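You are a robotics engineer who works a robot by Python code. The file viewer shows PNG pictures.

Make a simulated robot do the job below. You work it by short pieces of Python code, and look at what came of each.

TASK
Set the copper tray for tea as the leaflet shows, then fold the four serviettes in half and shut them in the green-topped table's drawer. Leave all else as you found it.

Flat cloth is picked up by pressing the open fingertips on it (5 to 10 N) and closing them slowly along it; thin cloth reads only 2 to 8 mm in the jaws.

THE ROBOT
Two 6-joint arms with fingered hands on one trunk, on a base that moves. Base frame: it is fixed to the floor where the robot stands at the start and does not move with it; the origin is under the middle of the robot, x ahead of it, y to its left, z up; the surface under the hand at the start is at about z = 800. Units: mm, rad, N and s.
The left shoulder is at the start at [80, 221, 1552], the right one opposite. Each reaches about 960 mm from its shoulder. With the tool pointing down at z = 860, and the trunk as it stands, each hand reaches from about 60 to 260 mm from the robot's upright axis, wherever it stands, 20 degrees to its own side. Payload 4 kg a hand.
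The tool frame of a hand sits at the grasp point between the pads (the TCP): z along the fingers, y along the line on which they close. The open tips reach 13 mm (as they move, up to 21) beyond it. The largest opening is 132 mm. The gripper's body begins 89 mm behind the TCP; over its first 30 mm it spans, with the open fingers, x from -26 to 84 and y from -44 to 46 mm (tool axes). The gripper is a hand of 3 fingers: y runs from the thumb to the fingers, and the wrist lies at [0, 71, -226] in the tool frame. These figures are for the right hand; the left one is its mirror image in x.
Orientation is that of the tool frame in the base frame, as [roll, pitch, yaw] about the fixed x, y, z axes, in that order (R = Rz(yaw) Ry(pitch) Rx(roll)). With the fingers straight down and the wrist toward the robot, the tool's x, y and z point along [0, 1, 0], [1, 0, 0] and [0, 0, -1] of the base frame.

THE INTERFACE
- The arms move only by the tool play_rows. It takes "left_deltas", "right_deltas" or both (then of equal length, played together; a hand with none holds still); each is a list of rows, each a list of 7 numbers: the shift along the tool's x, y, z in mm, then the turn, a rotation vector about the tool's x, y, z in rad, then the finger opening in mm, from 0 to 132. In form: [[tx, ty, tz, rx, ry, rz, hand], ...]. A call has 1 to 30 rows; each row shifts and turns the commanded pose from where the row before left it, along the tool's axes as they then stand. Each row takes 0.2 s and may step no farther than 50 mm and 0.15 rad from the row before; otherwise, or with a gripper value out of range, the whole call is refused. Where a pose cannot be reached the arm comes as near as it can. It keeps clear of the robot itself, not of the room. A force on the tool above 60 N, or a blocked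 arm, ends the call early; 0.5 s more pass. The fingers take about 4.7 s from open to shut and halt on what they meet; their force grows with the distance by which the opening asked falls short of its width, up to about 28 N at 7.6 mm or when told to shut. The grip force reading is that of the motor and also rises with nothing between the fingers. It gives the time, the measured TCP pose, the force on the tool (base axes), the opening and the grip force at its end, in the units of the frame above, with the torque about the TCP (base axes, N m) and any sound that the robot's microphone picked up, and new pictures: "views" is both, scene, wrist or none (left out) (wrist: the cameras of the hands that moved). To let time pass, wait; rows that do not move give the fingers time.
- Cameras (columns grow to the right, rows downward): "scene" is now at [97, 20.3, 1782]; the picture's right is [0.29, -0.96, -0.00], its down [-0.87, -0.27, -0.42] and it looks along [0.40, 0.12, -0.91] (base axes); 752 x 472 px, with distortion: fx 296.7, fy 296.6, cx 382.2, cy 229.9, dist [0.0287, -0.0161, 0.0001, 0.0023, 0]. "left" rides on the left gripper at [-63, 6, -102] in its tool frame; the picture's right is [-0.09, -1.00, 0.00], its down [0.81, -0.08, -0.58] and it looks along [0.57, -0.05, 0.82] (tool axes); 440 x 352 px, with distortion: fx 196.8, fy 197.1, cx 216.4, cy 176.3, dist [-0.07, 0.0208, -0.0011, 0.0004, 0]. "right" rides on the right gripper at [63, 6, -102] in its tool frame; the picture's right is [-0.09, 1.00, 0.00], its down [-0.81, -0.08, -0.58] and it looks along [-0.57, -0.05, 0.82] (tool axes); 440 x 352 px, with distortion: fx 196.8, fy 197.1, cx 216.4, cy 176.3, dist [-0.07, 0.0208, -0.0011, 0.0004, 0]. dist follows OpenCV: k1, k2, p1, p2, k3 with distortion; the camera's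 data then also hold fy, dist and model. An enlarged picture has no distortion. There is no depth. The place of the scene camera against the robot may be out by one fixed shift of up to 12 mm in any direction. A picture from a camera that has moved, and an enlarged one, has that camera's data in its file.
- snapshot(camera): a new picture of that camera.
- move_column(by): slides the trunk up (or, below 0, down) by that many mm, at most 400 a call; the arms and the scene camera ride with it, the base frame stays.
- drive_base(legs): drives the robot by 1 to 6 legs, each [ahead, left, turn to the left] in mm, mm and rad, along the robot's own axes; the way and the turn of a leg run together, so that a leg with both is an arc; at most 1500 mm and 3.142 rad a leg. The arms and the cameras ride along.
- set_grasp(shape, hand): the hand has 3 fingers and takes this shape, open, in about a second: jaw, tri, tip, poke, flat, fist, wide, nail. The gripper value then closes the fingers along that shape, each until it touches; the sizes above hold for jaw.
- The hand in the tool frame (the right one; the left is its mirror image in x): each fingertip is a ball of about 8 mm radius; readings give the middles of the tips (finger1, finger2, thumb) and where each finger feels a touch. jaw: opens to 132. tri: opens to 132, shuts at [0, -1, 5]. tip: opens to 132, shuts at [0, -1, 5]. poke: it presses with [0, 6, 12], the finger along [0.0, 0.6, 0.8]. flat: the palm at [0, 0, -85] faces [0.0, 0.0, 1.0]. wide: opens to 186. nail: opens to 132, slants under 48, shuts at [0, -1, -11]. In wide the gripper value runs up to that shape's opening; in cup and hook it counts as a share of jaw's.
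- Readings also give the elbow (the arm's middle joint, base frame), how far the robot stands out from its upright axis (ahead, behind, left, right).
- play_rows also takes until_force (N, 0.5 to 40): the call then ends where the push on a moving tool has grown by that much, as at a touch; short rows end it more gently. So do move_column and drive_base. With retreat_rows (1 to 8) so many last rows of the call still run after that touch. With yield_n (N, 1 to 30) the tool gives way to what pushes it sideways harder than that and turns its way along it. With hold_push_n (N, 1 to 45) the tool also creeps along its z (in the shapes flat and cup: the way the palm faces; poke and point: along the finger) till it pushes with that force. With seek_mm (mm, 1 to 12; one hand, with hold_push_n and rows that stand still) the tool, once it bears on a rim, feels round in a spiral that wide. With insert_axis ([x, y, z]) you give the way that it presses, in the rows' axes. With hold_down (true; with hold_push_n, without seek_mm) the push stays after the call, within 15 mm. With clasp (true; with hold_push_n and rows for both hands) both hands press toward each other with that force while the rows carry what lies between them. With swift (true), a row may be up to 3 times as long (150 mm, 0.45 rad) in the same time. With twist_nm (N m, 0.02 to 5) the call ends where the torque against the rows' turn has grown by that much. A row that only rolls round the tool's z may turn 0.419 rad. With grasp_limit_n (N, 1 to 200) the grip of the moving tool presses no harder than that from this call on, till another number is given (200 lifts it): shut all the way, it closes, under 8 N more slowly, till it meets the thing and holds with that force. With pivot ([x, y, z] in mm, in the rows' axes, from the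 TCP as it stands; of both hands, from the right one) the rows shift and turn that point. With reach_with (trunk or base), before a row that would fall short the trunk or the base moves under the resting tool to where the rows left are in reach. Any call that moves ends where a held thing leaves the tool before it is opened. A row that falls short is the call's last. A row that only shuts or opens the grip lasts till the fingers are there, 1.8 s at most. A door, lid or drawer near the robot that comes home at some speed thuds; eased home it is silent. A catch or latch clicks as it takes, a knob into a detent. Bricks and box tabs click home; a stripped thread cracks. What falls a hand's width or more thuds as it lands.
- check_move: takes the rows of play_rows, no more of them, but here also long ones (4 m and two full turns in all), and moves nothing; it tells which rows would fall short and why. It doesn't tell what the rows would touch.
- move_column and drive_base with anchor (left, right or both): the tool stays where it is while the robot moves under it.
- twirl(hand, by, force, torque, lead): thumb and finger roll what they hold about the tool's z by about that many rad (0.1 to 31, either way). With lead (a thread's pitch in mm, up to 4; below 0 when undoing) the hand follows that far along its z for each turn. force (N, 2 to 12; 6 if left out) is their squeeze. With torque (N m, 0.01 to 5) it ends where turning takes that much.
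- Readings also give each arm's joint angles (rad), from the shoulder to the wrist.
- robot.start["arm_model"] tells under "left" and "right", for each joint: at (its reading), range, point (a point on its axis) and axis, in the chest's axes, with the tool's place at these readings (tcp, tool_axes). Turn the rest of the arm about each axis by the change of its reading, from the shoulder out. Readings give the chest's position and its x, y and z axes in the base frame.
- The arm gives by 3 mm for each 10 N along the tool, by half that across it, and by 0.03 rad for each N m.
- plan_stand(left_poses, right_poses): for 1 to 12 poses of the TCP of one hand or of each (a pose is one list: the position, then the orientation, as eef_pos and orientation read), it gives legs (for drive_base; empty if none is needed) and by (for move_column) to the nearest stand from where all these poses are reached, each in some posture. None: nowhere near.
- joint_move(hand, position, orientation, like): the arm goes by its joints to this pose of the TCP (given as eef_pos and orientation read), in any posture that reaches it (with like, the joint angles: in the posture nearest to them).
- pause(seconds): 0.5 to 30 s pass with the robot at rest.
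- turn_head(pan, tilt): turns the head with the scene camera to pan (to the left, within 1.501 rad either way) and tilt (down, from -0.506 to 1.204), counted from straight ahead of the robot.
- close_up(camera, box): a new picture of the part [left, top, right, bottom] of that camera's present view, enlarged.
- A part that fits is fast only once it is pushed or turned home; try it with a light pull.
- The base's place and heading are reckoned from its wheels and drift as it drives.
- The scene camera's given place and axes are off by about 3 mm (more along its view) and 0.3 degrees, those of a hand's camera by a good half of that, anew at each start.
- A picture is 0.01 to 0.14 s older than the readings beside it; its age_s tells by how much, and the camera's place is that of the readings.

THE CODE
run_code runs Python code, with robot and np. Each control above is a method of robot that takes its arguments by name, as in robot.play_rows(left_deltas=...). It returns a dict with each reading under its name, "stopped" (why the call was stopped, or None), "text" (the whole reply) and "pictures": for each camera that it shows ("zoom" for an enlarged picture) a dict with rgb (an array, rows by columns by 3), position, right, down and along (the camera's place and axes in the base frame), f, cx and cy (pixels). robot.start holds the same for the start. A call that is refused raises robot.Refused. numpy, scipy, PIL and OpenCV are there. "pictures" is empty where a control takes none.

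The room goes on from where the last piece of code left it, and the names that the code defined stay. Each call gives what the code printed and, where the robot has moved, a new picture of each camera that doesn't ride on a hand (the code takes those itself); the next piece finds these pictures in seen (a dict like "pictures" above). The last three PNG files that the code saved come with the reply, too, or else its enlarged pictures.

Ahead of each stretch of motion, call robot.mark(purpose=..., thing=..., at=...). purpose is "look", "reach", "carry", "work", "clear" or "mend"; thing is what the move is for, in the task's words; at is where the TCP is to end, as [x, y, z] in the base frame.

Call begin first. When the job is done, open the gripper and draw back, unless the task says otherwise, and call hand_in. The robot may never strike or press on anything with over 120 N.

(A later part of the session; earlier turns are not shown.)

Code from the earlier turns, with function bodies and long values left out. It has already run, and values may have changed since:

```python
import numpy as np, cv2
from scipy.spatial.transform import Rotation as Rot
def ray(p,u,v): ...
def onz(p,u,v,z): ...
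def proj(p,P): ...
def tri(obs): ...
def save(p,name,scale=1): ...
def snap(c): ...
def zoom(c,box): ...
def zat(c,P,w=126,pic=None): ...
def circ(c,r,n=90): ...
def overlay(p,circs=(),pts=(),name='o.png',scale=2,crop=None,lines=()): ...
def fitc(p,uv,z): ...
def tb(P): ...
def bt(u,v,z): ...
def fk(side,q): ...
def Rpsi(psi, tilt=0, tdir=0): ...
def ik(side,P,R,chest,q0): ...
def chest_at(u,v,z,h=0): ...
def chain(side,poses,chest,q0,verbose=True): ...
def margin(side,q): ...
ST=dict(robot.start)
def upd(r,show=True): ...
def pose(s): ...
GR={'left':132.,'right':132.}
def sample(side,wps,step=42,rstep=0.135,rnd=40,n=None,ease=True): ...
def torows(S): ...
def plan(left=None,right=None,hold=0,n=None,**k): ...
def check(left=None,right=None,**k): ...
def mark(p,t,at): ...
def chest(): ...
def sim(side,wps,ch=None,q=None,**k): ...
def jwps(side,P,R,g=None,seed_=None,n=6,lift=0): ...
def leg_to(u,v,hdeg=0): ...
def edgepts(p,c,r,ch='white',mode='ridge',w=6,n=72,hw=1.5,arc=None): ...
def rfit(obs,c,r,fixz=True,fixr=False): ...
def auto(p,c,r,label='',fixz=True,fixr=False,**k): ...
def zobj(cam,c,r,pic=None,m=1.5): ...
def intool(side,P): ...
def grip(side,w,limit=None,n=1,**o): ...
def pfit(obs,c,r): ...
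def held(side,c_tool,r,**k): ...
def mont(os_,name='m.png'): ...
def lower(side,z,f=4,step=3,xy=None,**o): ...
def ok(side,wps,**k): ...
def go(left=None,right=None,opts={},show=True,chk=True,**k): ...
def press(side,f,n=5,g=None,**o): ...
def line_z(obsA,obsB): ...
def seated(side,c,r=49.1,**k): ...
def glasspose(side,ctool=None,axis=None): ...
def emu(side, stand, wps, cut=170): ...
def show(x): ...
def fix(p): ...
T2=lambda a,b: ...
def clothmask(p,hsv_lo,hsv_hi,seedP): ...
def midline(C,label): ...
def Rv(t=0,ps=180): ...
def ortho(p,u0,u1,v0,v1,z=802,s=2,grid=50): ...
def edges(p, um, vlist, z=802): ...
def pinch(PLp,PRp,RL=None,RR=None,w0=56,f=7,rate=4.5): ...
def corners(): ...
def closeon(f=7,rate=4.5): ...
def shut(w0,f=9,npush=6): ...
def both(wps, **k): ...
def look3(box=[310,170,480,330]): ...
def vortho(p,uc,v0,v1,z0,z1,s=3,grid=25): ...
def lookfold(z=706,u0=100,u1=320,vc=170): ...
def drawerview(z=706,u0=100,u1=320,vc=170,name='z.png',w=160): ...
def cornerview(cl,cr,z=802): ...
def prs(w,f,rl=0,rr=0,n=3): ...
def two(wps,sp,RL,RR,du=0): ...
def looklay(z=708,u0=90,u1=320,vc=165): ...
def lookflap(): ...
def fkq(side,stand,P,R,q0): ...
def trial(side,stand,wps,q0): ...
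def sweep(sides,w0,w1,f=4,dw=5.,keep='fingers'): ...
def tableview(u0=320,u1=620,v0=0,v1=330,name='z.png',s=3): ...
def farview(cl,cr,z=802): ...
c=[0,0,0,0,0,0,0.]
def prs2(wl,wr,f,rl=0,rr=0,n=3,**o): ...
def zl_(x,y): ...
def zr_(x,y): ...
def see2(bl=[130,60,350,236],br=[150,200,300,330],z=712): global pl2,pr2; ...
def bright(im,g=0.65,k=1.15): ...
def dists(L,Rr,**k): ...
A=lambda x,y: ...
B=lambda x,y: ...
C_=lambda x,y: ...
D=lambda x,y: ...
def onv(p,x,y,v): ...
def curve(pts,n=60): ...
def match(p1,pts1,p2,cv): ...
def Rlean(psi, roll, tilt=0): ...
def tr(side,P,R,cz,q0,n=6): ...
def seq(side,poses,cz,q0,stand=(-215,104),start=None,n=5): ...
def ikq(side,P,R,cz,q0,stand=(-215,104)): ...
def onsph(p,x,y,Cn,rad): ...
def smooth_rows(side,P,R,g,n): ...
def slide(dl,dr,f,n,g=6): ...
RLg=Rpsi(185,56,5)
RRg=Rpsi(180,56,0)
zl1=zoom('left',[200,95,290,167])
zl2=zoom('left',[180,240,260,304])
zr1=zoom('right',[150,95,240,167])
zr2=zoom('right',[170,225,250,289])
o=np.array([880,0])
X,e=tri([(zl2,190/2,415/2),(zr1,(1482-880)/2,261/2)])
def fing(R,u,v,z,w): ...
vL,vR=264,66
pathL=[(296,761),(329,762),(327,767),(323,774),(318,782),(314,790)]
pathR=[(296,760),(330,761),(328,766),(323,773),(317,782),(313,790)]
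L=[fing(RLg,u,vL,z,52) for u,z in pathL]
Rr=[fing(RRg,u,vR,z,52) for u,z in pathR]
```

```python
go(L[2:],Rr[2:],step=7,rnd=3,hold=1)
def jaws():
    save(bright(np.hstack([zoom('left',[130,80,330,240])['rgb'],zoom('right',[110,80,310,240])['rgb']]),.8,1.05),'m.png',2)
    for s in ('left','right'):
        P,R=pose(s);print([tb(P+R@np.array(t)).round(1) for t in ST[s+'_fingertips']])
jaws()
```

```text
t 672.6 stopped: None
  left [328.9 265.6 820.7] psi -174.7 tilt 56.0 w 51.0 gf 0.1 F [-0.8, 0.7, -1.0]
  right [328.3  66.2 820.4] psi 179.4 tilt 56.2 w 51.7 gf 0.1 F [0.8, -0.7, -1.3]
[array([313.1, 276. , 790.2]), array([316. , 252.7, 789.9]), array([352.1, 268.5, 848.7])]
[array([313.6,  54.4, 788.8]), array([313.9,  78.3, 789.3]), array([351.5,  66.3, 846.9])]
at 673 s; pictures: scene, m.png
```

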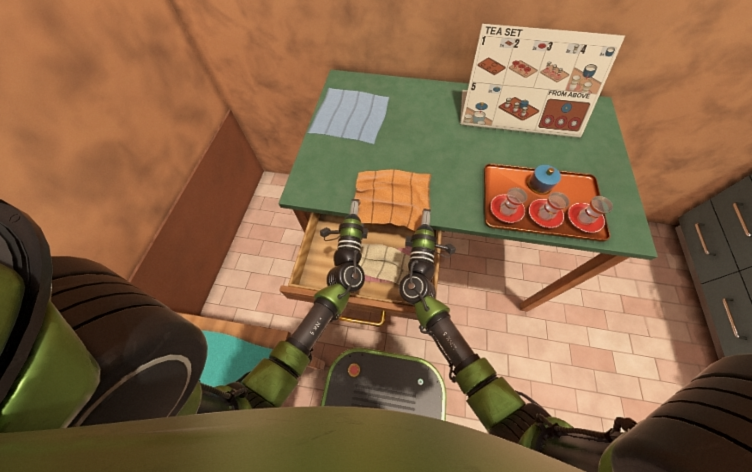

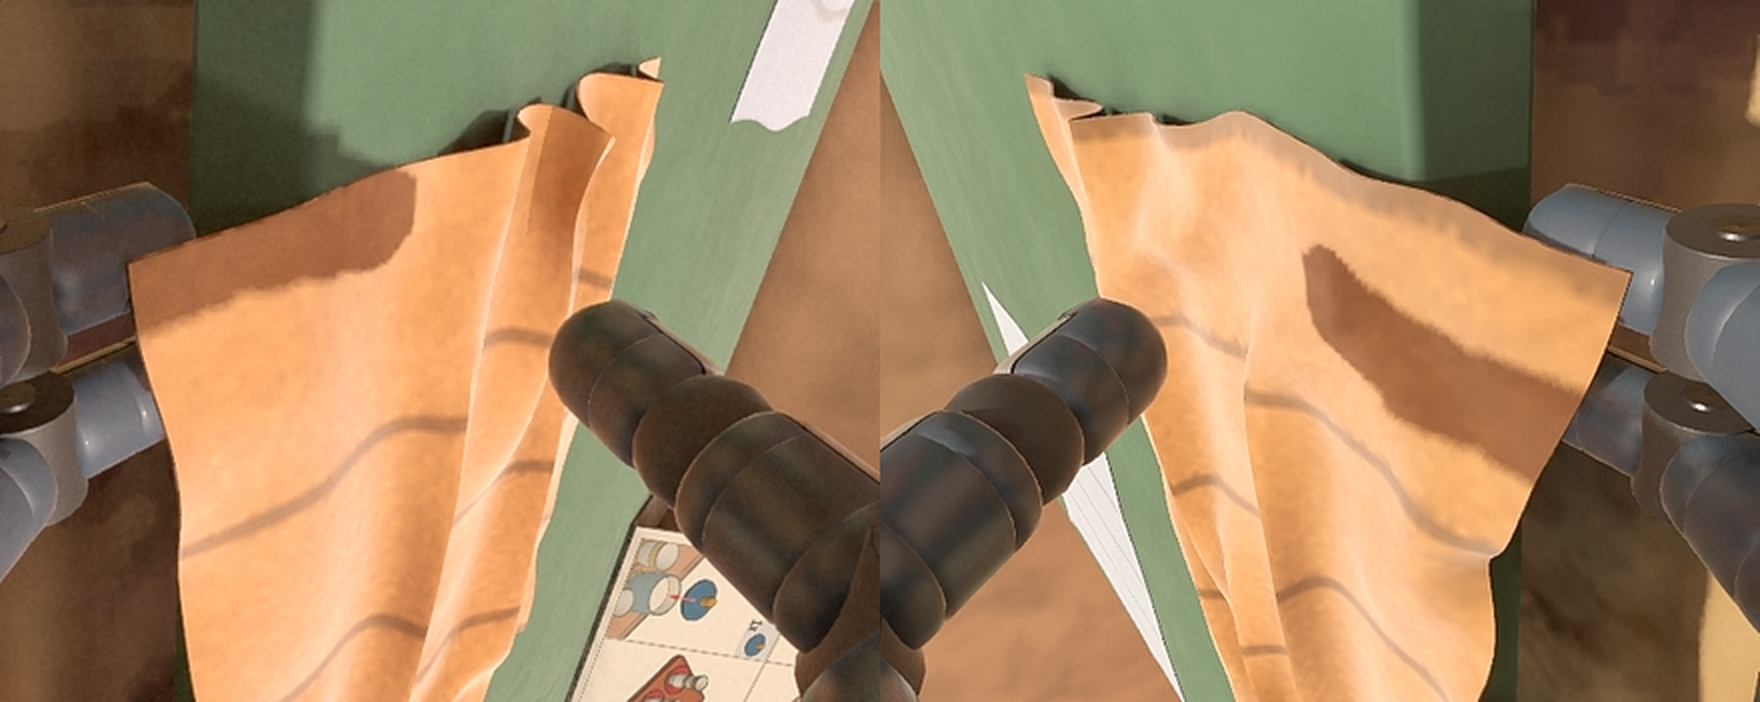

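```python
zl=zoom('left',[130,80,330,240]);zr=zoom('right',[110,80,310,240])
print([tb(onz(zl,x/2,y/2,799)) for x,y in ((128,265),(140,350),(165,440))]);print([tb(onz(zr,(x-880)/2,y/2,798.5)) for x,y in ((1631,272),(1603,360),(1560,440))])
mark('reach','orange serviette',bt(319,265,808))
go([(bt(322,264.5,808.5),RLg,20)],[(bt(320,65,808),RRg,20)],step=3,hold=1)
jaws()
```

```text
[array([300.7, 282.2, 799. ]), array([302.6, 270.1, 799. ]), array([307.3, 254.2, 799. ])]
[array([299.2,  48.6, 798.5]), array([302.2,  62.1, 798.5]), array([308.8,  78.8, 798.5])]
t 674.4 stopped: None
  left [322.2 264.3 809.2] psi -175.2 tilt 56.0 w 20.1 gf 0.2 F [-0.7, 0.6, 0.1]
  right [319.4  64.5 808. ] psi -179.7 tilt 55.8 w 19.7 gf 0.0 F [0.4, -0.4, -0.5]
[array([316.4, 275.7, 792.1]), array([317.1, 251.5, 793.1]), array([336.1, 265.3, 822. ])]
[array([312.8,  52.5, 790.3]), array([313.9,  75.7, 791. ]), array([333. ,  64.5, 819.9])]
at 674 s; pictures: scene, m.png
```

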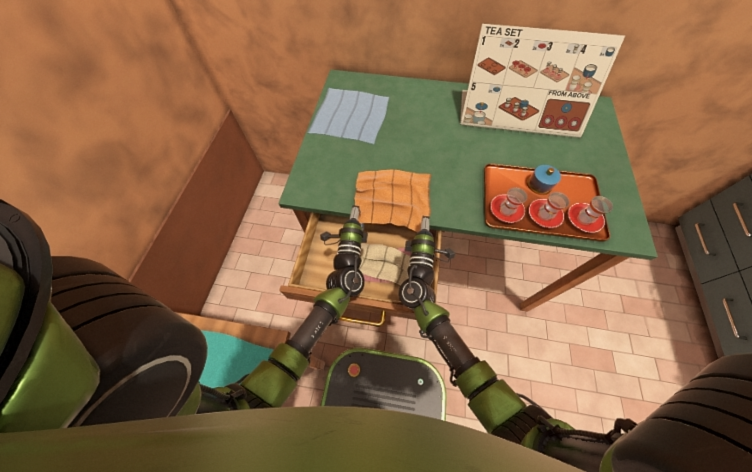

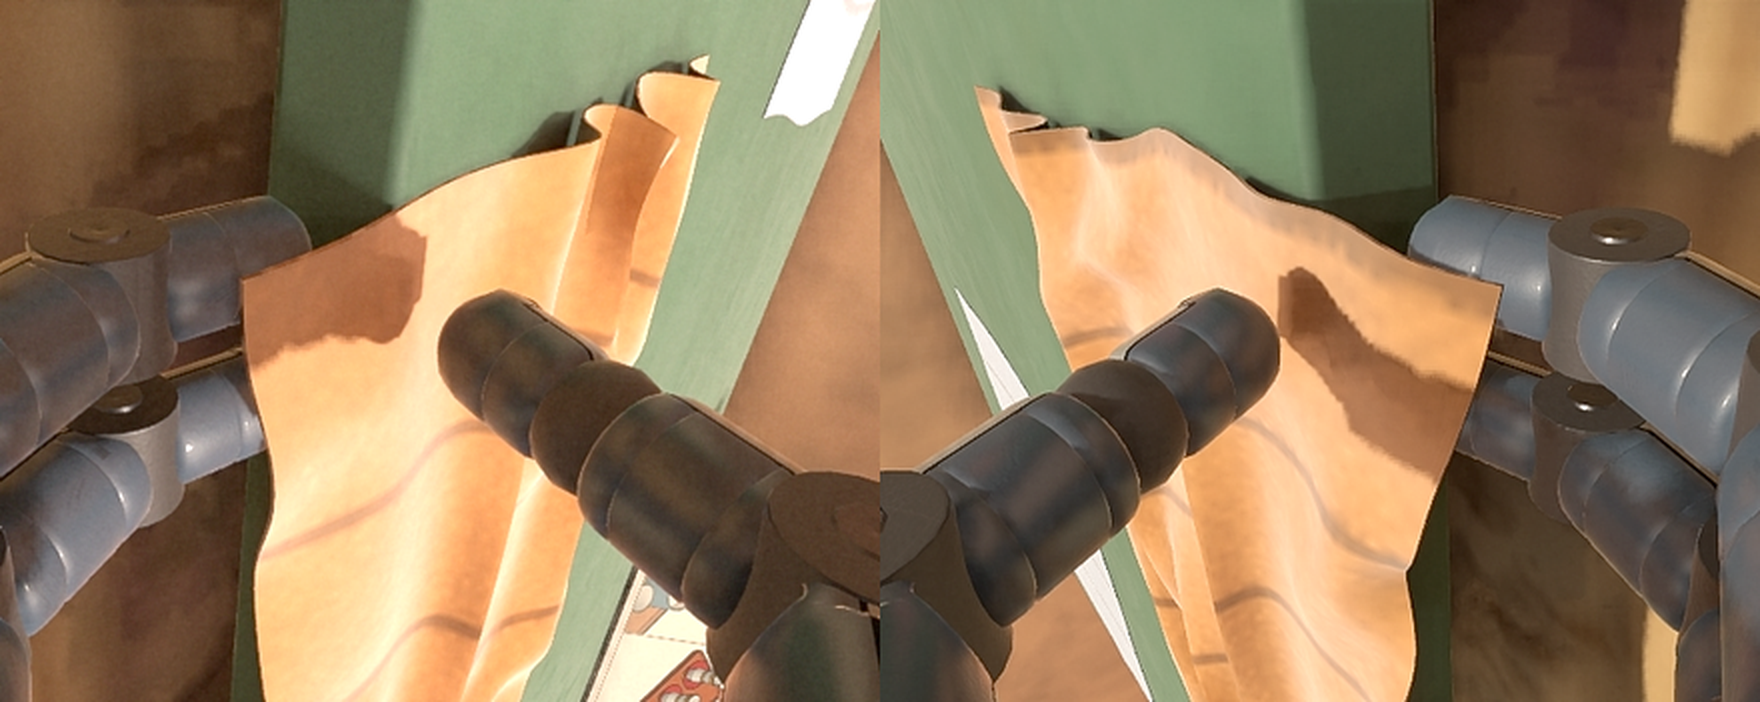

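```python
r=robot.play_rows(left_deltas=[c,c],right_deltas=[c,c]);GR['left']=0;GR['right']=0;upd(r)
jaws()
```

```text
t 676.5 stopped: None
  left [322.3 264.3 809.3] psi -175.1 tilt 56.1 w 0.0 gf 27.6 F [-0.6, 0.9, 0.5]
  right [319.5  64.5 808.2] psi -179.8 tilt 55.8 w 0.0 gf 27.6 F [0.7, -0.5, -0.4]
[array([323.6, 276.8, 804.2]), array([324.1, 252.1, 801.7]), array([327. , 265.6, 810.1])]
[array([322.2,  52.4, 804.6]), array([322.1,  76.3, 802.5]), array([324.1,  64.1, 808.2])]
at 677 s; pictures: scene, m.png
```

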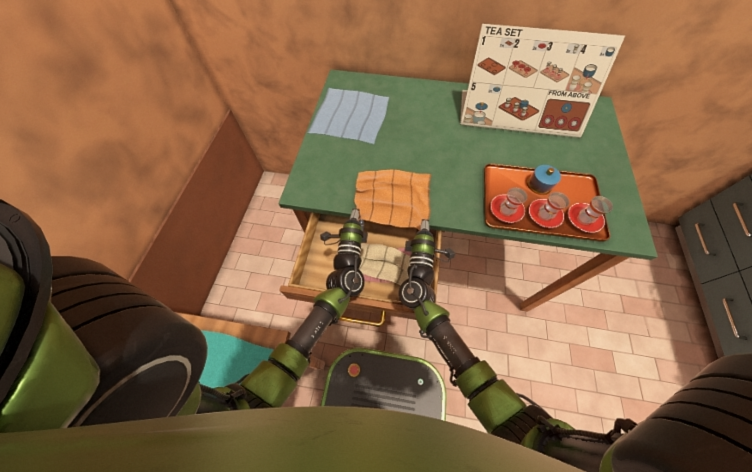

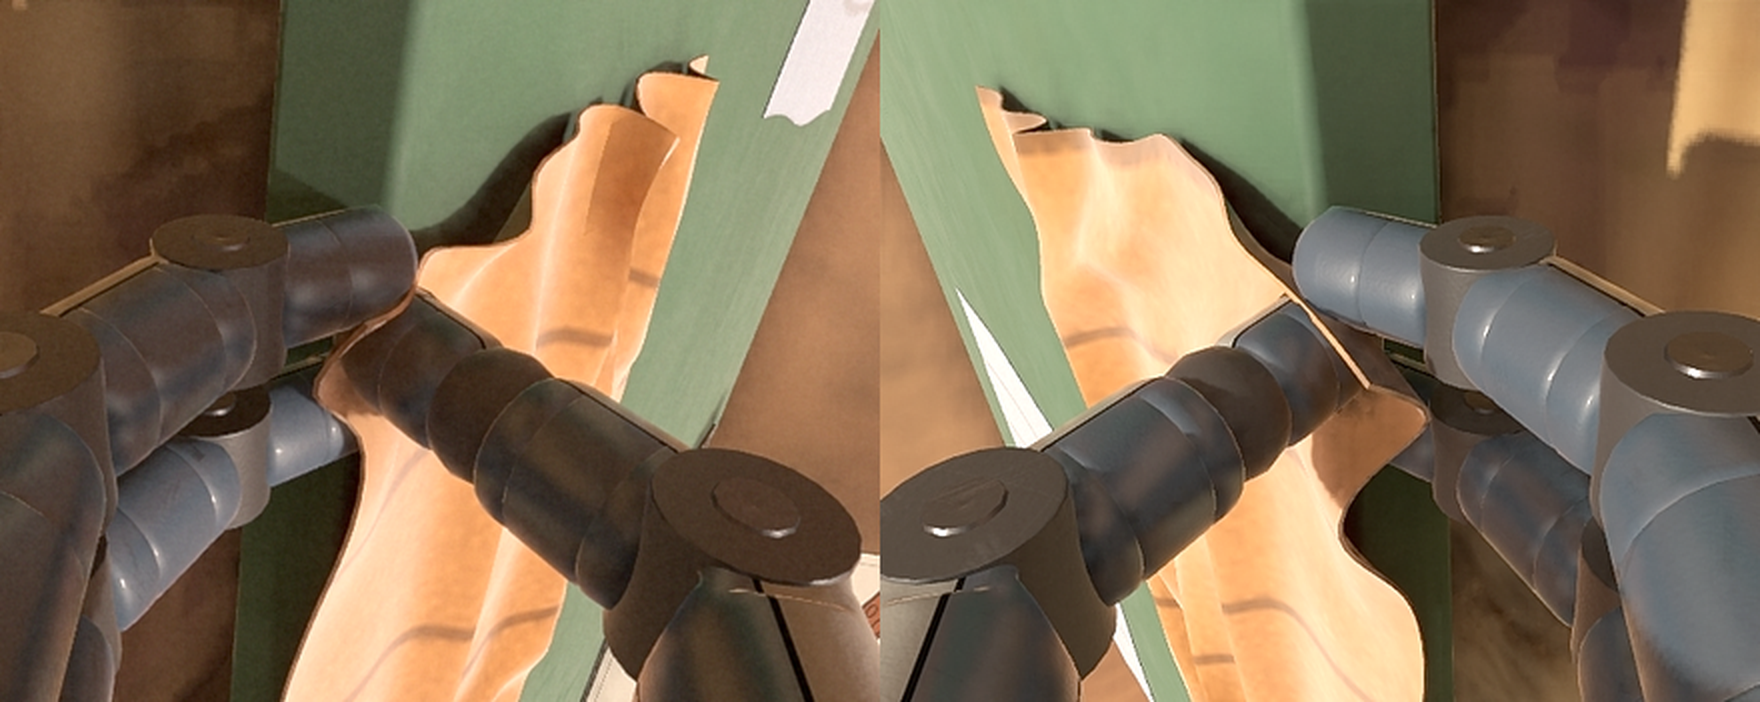

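```python
vL,vR=270,66
def two(path,pl=186,pr=180):
    return [(bt(u,vL,z),Rpsi(pl,t,0),0) for u,z,t in path],[(bt(u,vR,z),Rpsi(pr,t,0),0) for u,z,t in path]
path=[(312,880,42),(315,1040,22),(230,1025,15),(150,975,12),(165,935,12),(200,917,14),(290,838,20),(250,812,24),(215,775,26),(198,738,26)]
L,Rr=two(path)
qL=np.array(ST['left_joint angles']);qR=np.array(ST['right_joint angles'])
seq('left',[w[:2] for w in L],1362,qL,n=3);seq('right',[w[:2] for w in Rr],1362,qR,n=3)
check(L,Rr)
```

```text
left [312. 270. 880.] e0/0 m0.53/0.53 [-0.24 -0.34  2.03 -0.87 -0.41 -2.2 ] elbow [-225.  346.  996.]
   left [ 315.  270. 1040.] e0/0 m0.09/0.09 [-0.2   0.05  2.37 -0.25 -1.37 -2.91] elbow [-83. 313. 990.]
   left [ 230.  270. 1025.] e0/0 m0.02/0.02 [-0.25 -0.1   2.54 -0.27 -1.52 -2.9 ] elbow [-136.  324.  986.]
   left [150. 270. 975.] e18/18 m0.00/0.00 [-0.37 -0.35  2.57 -0.38 -1.41 -2.76] elbow [-225.  358.  997.]
   left [165. 270. 935.] e0/7 m0.06/0.00 [-0.32 -0.42  2.51 -0.33 -1.24 -2.75] elbow [-251.  361. 1005.]
   left [200. 270. 917.] e0/0 m0.16/0.09 [-0.28 -0.37  2.4  -0.32 -1.15 -2.76] elbow [-233.  351.  998.]
   left [290. 270. 838.] e0/0 m0.31/0.26 [-0.21 -0.24  2.02 -0.35 -0.79 -2.7 ] elbow [-188.  335.  989.]
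   left [250. 270. 812.] e0/0 m0.50/0.36 [-0.26 -0.38  2.03 -0.53 -0.63 -2.5 ] elbow [-238.  351. 1000.]
   left [215. 270. 775.] e0/0 m0.60/0.55 [-0.31 -0.47  1.97 -0.79 -0.51 -2.2 ] elbow [-269.  367. 1011.]
   left [198. 270. 738.] e0/0 m0.66/0.63 [-0.34 -0.49  1.86 -1.   -0.45 -1.97] elbow [-273.  372. 1014.]
   right [312.  66. 880.] e0/0 m0.65/0.65 [-0.64 -0.2   1.92 -1.16 -0.7  -1.98] elbow [-167. -139.  987.]
   right [ 315.   66. 1040.] e0/0 m0.23/0.23 [-0.54  0.15  2.24 -0.48 -1.4  -2.78] elbow [-57. -69. 997.]
   right [ 230.   66. 1025.] e0/0 m0.17/0.17 [-0.65  0.04  2.39 -0.52 -1.58 -2.74] elbow [-96. -86. 989.]
   right [150.  66. 975.] e0/0 m0.10/0.10 [-0.82 -0.19  2.47 -0.61 -1.56 -2.56] elbow [-160. -141.  987.]
   right [165.  66. 935.] e0/0 m0.20/0.13 [-0.78 -0.22  2.36 -0.59 -1.43 -2.5 ] elbow [-171. -150.  988.]
   right [200.  66. 917.] e0/0 m0.30/0.23 [-0.71 -0.19  2.27 -0.57 -1.31 -2.51] elbow [-165. -141.  987.]
   right [290.  66. 838.] e0/0 m0.58/0.41 [-0.57 -0.11  1.91 -0.62 -0.93 -2.42] elbow [-141. -119.  985.]
   right [250.  66. 812.] e0/0 m0.65/0.65 [-0.67 -0.23  1.91 -0.82 -0.86 -2.19] elbow [-176. -148.  988.]
   right [215.  66. 775.] e0/0 m0.72/0.67 [-0.77 -0.31  1.85 -1.02 -0.84 -1.94] elbow [-193. -171.  993.]
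   right [198.  66. 738.] e0/0 m0.75/0.75 [-0.81 -0.32  1.75 -1.12 -0.83 -1.78] elbow [-194. -177.  994.]
20 rows: left hand would fall short: row 10, 11 (row 10: joint 3 at its end (1 is at the shoulder); short by 31.0 mm and 0.017 rad; another posture of the arm reaches the last pose; with reach_with the robot looks for a place from which the rows are in reach)
left fingertips at the last pose, as now bent (base frame): [[242.0, 243.0, 732.0], [238.0, 219.0, 732.0], [246.0, 231.0, 736.0]]
right fingertips at the last pose, as now bent (base frame): [[206.0, 19.0, 733.0], [209.0, 43.0, 732.0], [212.0, 31.0, 736.0]]
at 677 s; pictures: scene
```

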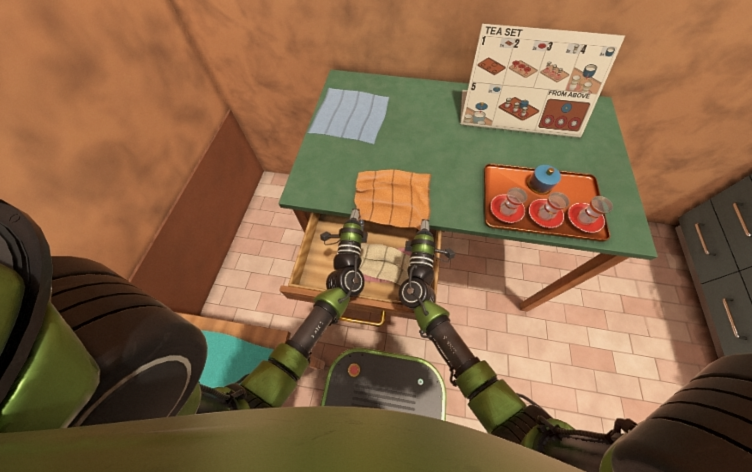

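```python
mark('carry','orange serviette',bt(150,270,975))
r=robot.move_column(by=55);upd(r);print(r['chest position'])
L,Rr=two([(318,930,40),(318,1042,22)],187)
go(L,Rr,step=34)
L,Rr=two([(150,978,12)],187)
qL=np.array(ST['left_joint angles']);seq('left',[w[:2] for w in L],1417,qL,n=3)
a=smooth_rows('left',*L[0],11);b=smooth_rows('right',*Rr[0],11)
print(robot.check_move(left_deltas=a,right_deltas=b)['text'].split('\n')[0])
look3([310,170,480,330])
```

```text
t 678.5 stopped: None
  left [322.  264.3 862.9] psi -175.2 tilt 56.0 w 0.0 gf 28.3 F [-0.8, 0.9, -0.8]
  right [320.2  64.6 862.7] psi -179.7 tilt 55.8 w 0.0 gf 27.9 F [0.2, -0.5, -1.0]
[-194.3, 142.3, 1417.3]
t 680.6 stopped: None
  left [ 318.3  270.2 1043.6] psi -172.4 tilt 21.9 w 0.0 gf 28.4 F [-1.2, 0.4, -0.5]
  right [ 317.    65.6 1042.7] psi -179.9 tilt 22.1 w 0.0 gf 28.3 F [0.4, -0.1, -1.3]
   left [150. 270. 978.] e0/0 m0.06/0.06 [-0.35 -0.48  2.51 -0.37 -1.2  -2.68] elbow [-270.  372. 1067.]
every row is in reach
at 682 s; pictures: scene, m.png, z.png
```

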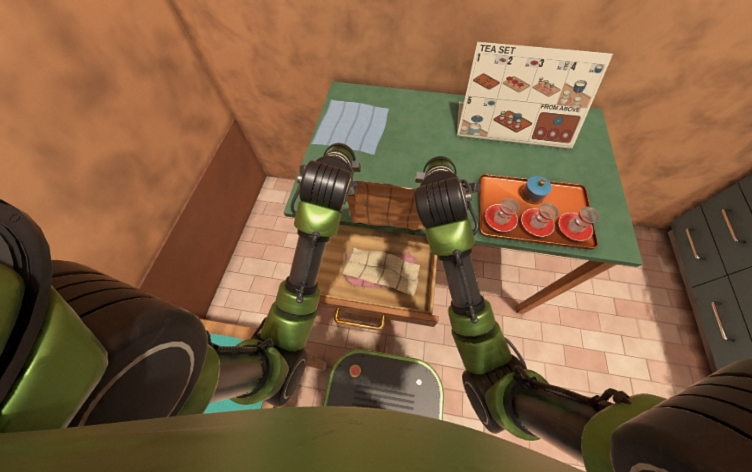

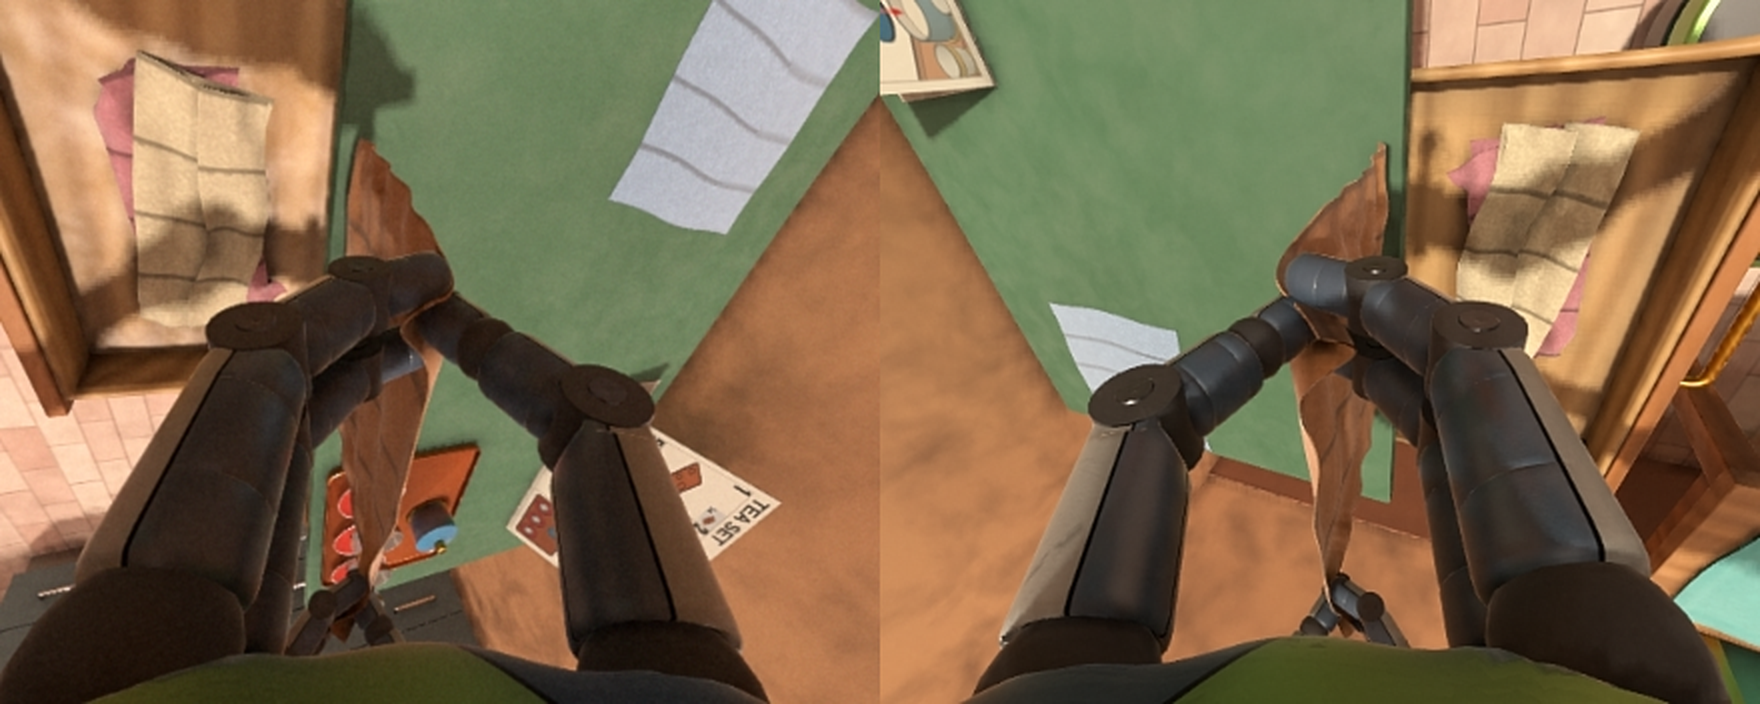

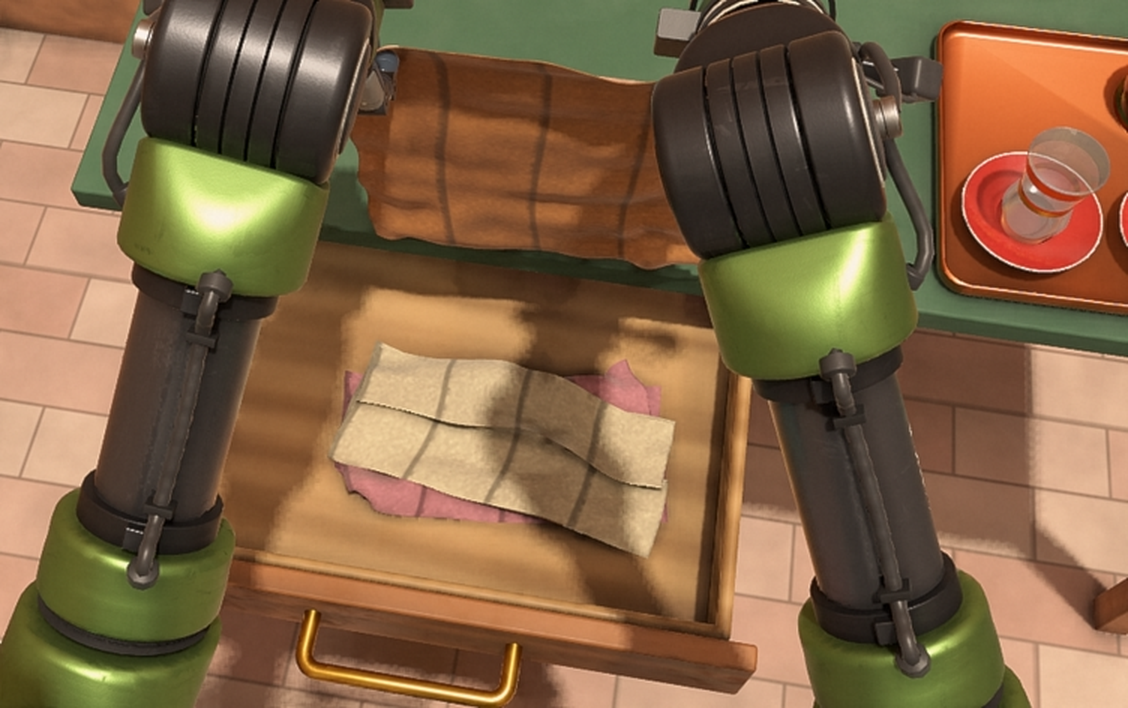

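```python
ps=fix(snap('scene'));cc=np.array([proj(ps,bt(u,v,715)) for u in (100,330) for v in (10,340)]).reshape(-1,2)
zs=fix(zoom('scene',[int(cc[:,0].min()),int(cc[:,1].min()),int(cc[:,0].max()),int(cc[:,1].max())]))
zl=zoom('left',[30,15,150,170]);zr=zoom('right',[275,45,395,185])
ims=[ortho(p,110,330,20,330,716,s=3,grid=25)[0] for p in (zs,zl,zr)]
save(ims[0],'z.png',1);save(ims[1],'a.png',1);save(ims[2],'b.png',1)
```

```text
at 682 s; pictures: z.png, a.png, b.png
```

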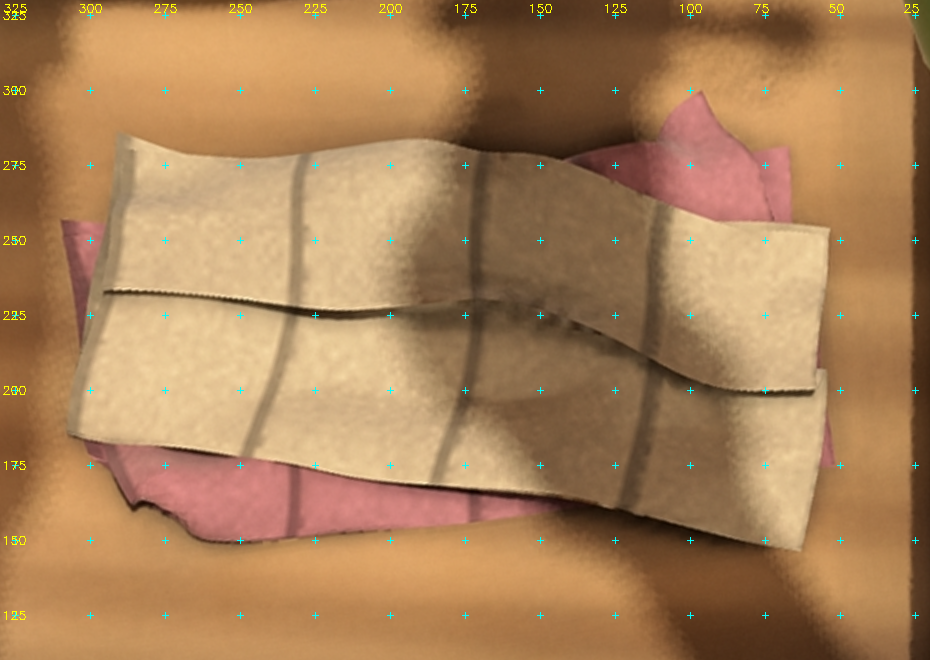

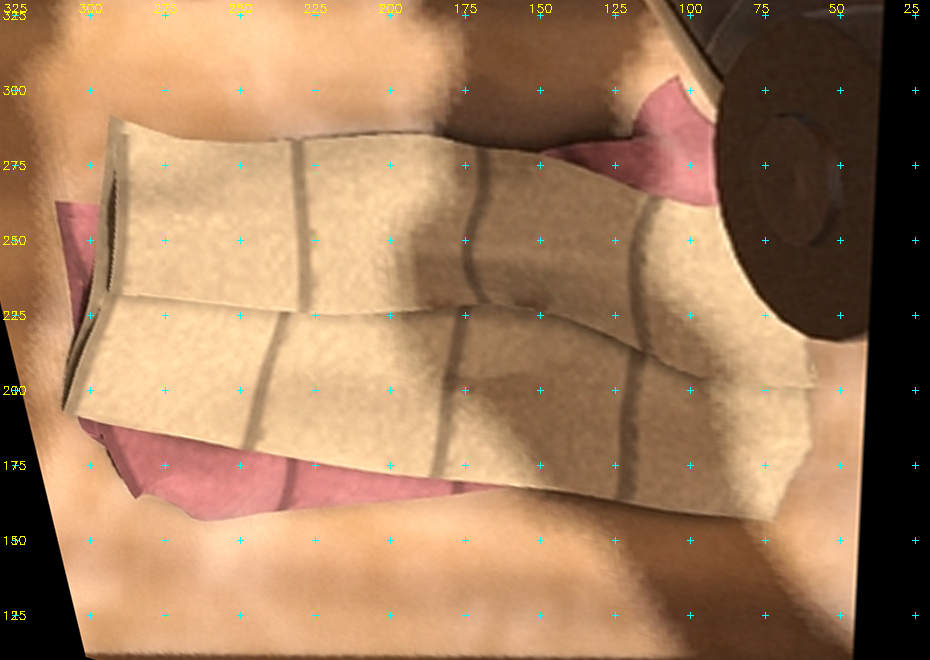

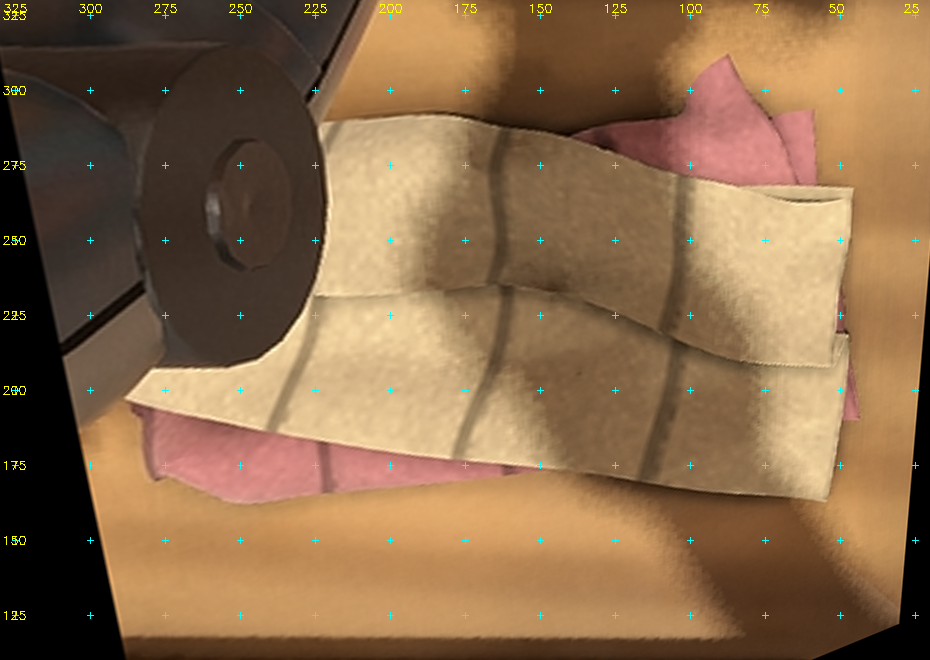

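```python
mark('carry','orange serviette',bt(150,270,978))
# go back first, sink once the lower edge is off the table
def smooth_path(side,pts,n,g=0):
    P0,R0=pose(side);W=[(P0,R0)]+[(p[0],p[1]) for p in pts];S=[]
    from scipy.special import comb
    m=len(W)-1;rv=Rot.from_matrix(R0.T@W[-1][1]).as_rotvec()
    for s in np.linspace(0,1,n+1):
        k=s*s*(3-2*s);P=sum(comb(m,i)*k**i*(1-k)**(m-i)*W[i][0] for i in range(m+1))
        S.append((P,R0@Rot.from_rotvec(rv*k).as_matrix(),g))
    return torows(S)
L,Rr=two([(200,1045,15),(150,978,12)],187)
a=smooth_path('left',L,11);b=smooth_path('right',Rr,11)
print(robot.check_move(left_deltas=a,right_deltas=b)['text'].split('\n')[0])
r=robot.play_rows(left_deltas=a,right_deltas=b);upd(r)
look3([310,200,480,360])
```

```text
every row is in reach
t 685.0 stopped: None
  left [150.5 269.8 977.8] psi -172.7 tilt 12.2 w 0.0 gf 28.0 F [0.3, 0.6, -0.4]
  right [150.6  66.3 978.4] psi -179.9 tilt 12.1 w 0.0 gf 28.4 F [-0.4, -0.1, 0.0]
at 685 s; pictures: scene, m.png, z.png
```

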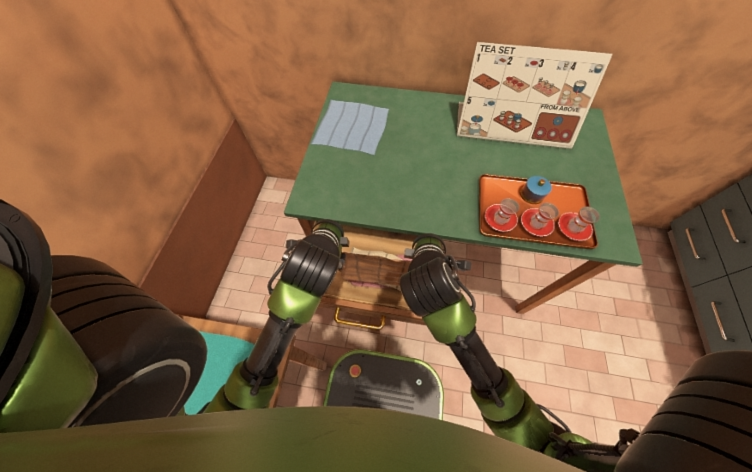

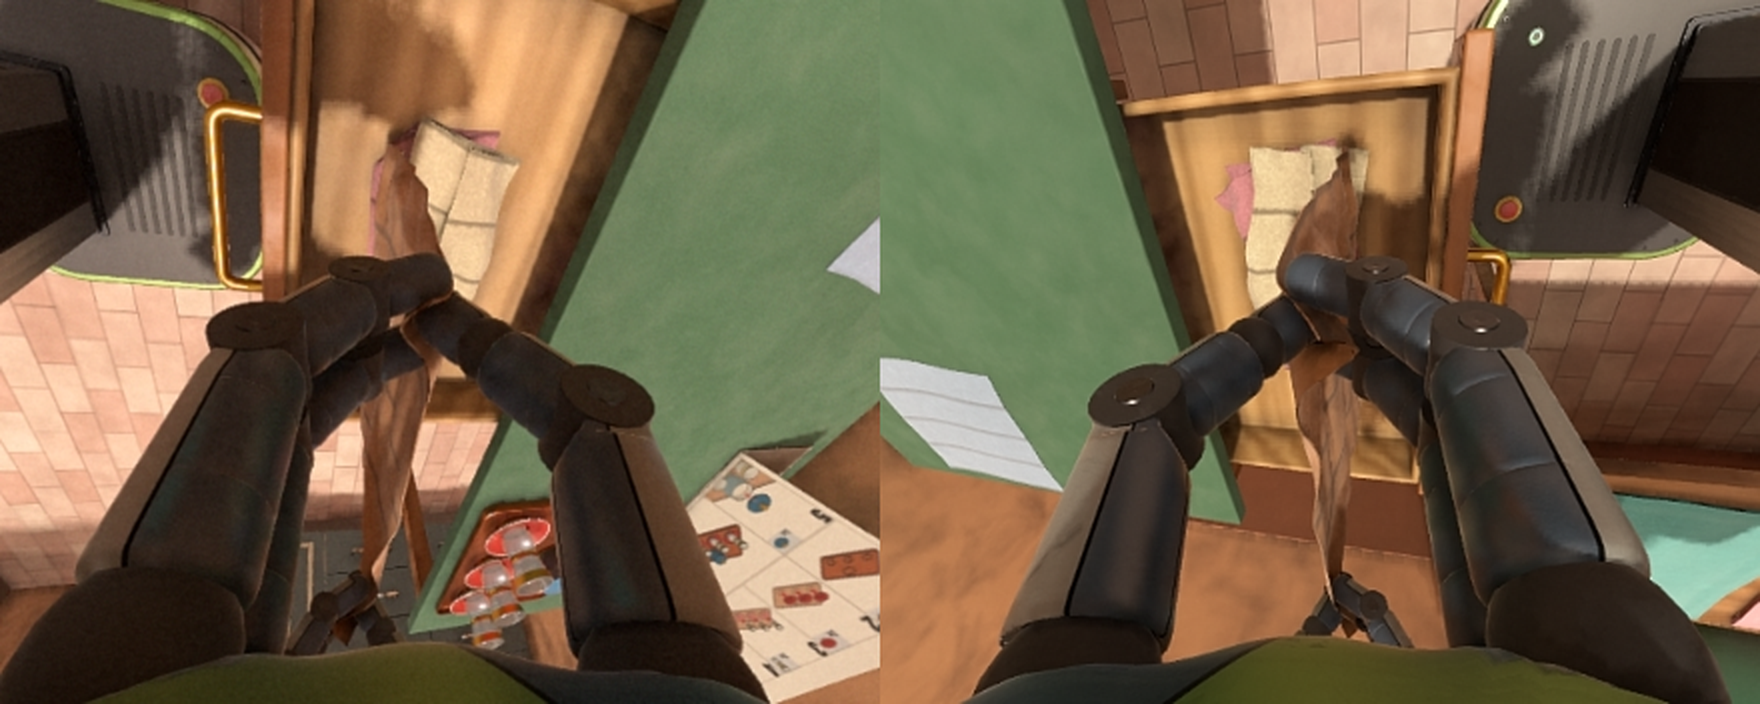

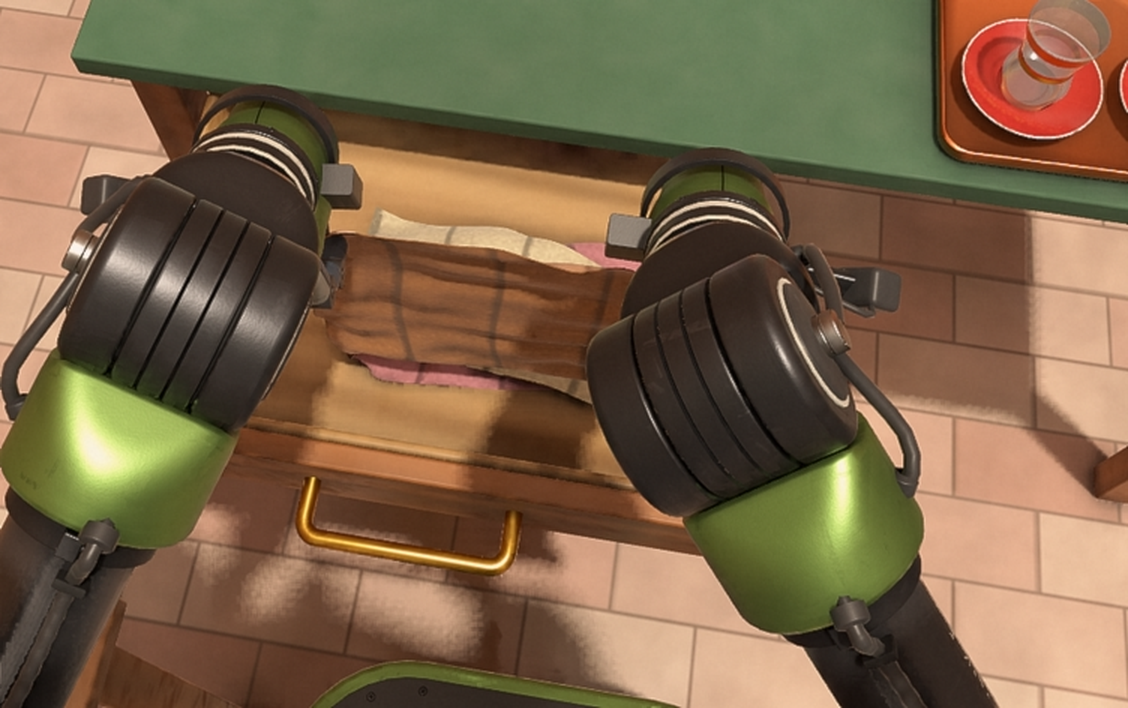

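```python
zs=fix(zoom('scene',[340,255,410,300]));zl=zoom('left',[170,50,240,130]);zr=zoom('right',[195,60,265,140])
save(bright(zs['rgb'],.8,1.05),'z.png',1.5);save(bright(np.hstack([zl['rgb'],zr['rgb']]),.8,1.05),'m.png',2)
```

```text
at 685 s; pictures: z.png, m.png
```

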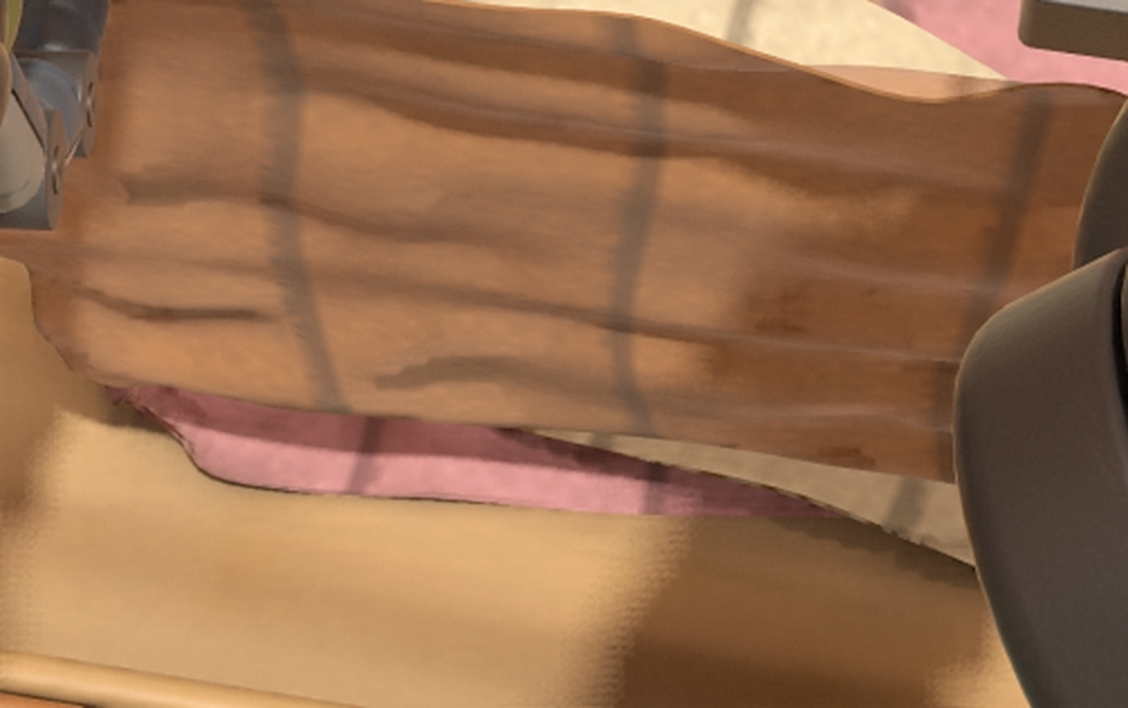

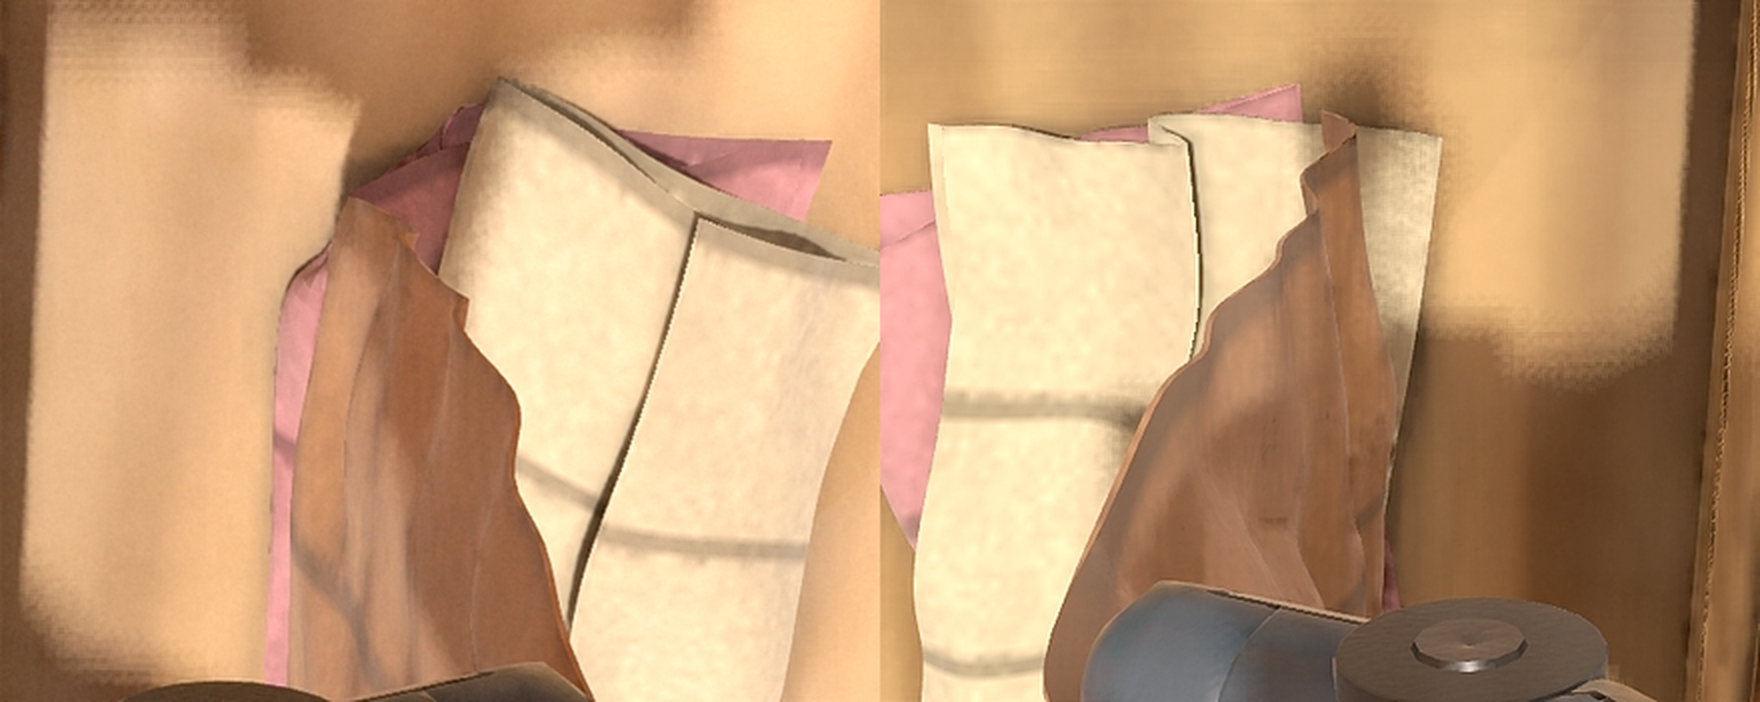

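```python
for a,b in [((85,378),(352,197)),((338,411),(292,540))]:
    X,e=tri([(zs,a[0]/1.5,a[1]/1.5),(zl,b[0]/2,b[1]/2)]);print(tb(X),e)
for z in (750,760): print(tb(onz(zr,(1322-880)/2,111/2,z)))
```

```text
[160.1 287.7 741.6] [1.2, 1.2]
[154.1 232.7 765.4] [1.5, 1.5]
[175.5  44.7 750. ]
[174.   43.5 760. ]
at 685 s; pictures: none, as the robot has not moved
```

```python
L,Rr=two([(151,946,12),(166,930,12),(198,915,13),(240,881,15),(290,834,17)],187)
mark('work','orange serviette',bt(290,270,834))
go(L,Rr,step=18,rnd=10,hold=1)
looklay(714,120,330,172)
```

```text
t 688.2 stopped: None
  left [289.4 270.2 833.7] psi -172.4 tilt 16.7 w 0.0 gf 28.2 F [-0.8, 0.3, -0.1]
  right [289.7  65.5 833.2] psi 180.0 tilt 16.7 w 0.0 gf 27.8 F [-0.1, 0.2, 0.1]
at 689 s; pictures: scene, m.png, o.png, z.png
```

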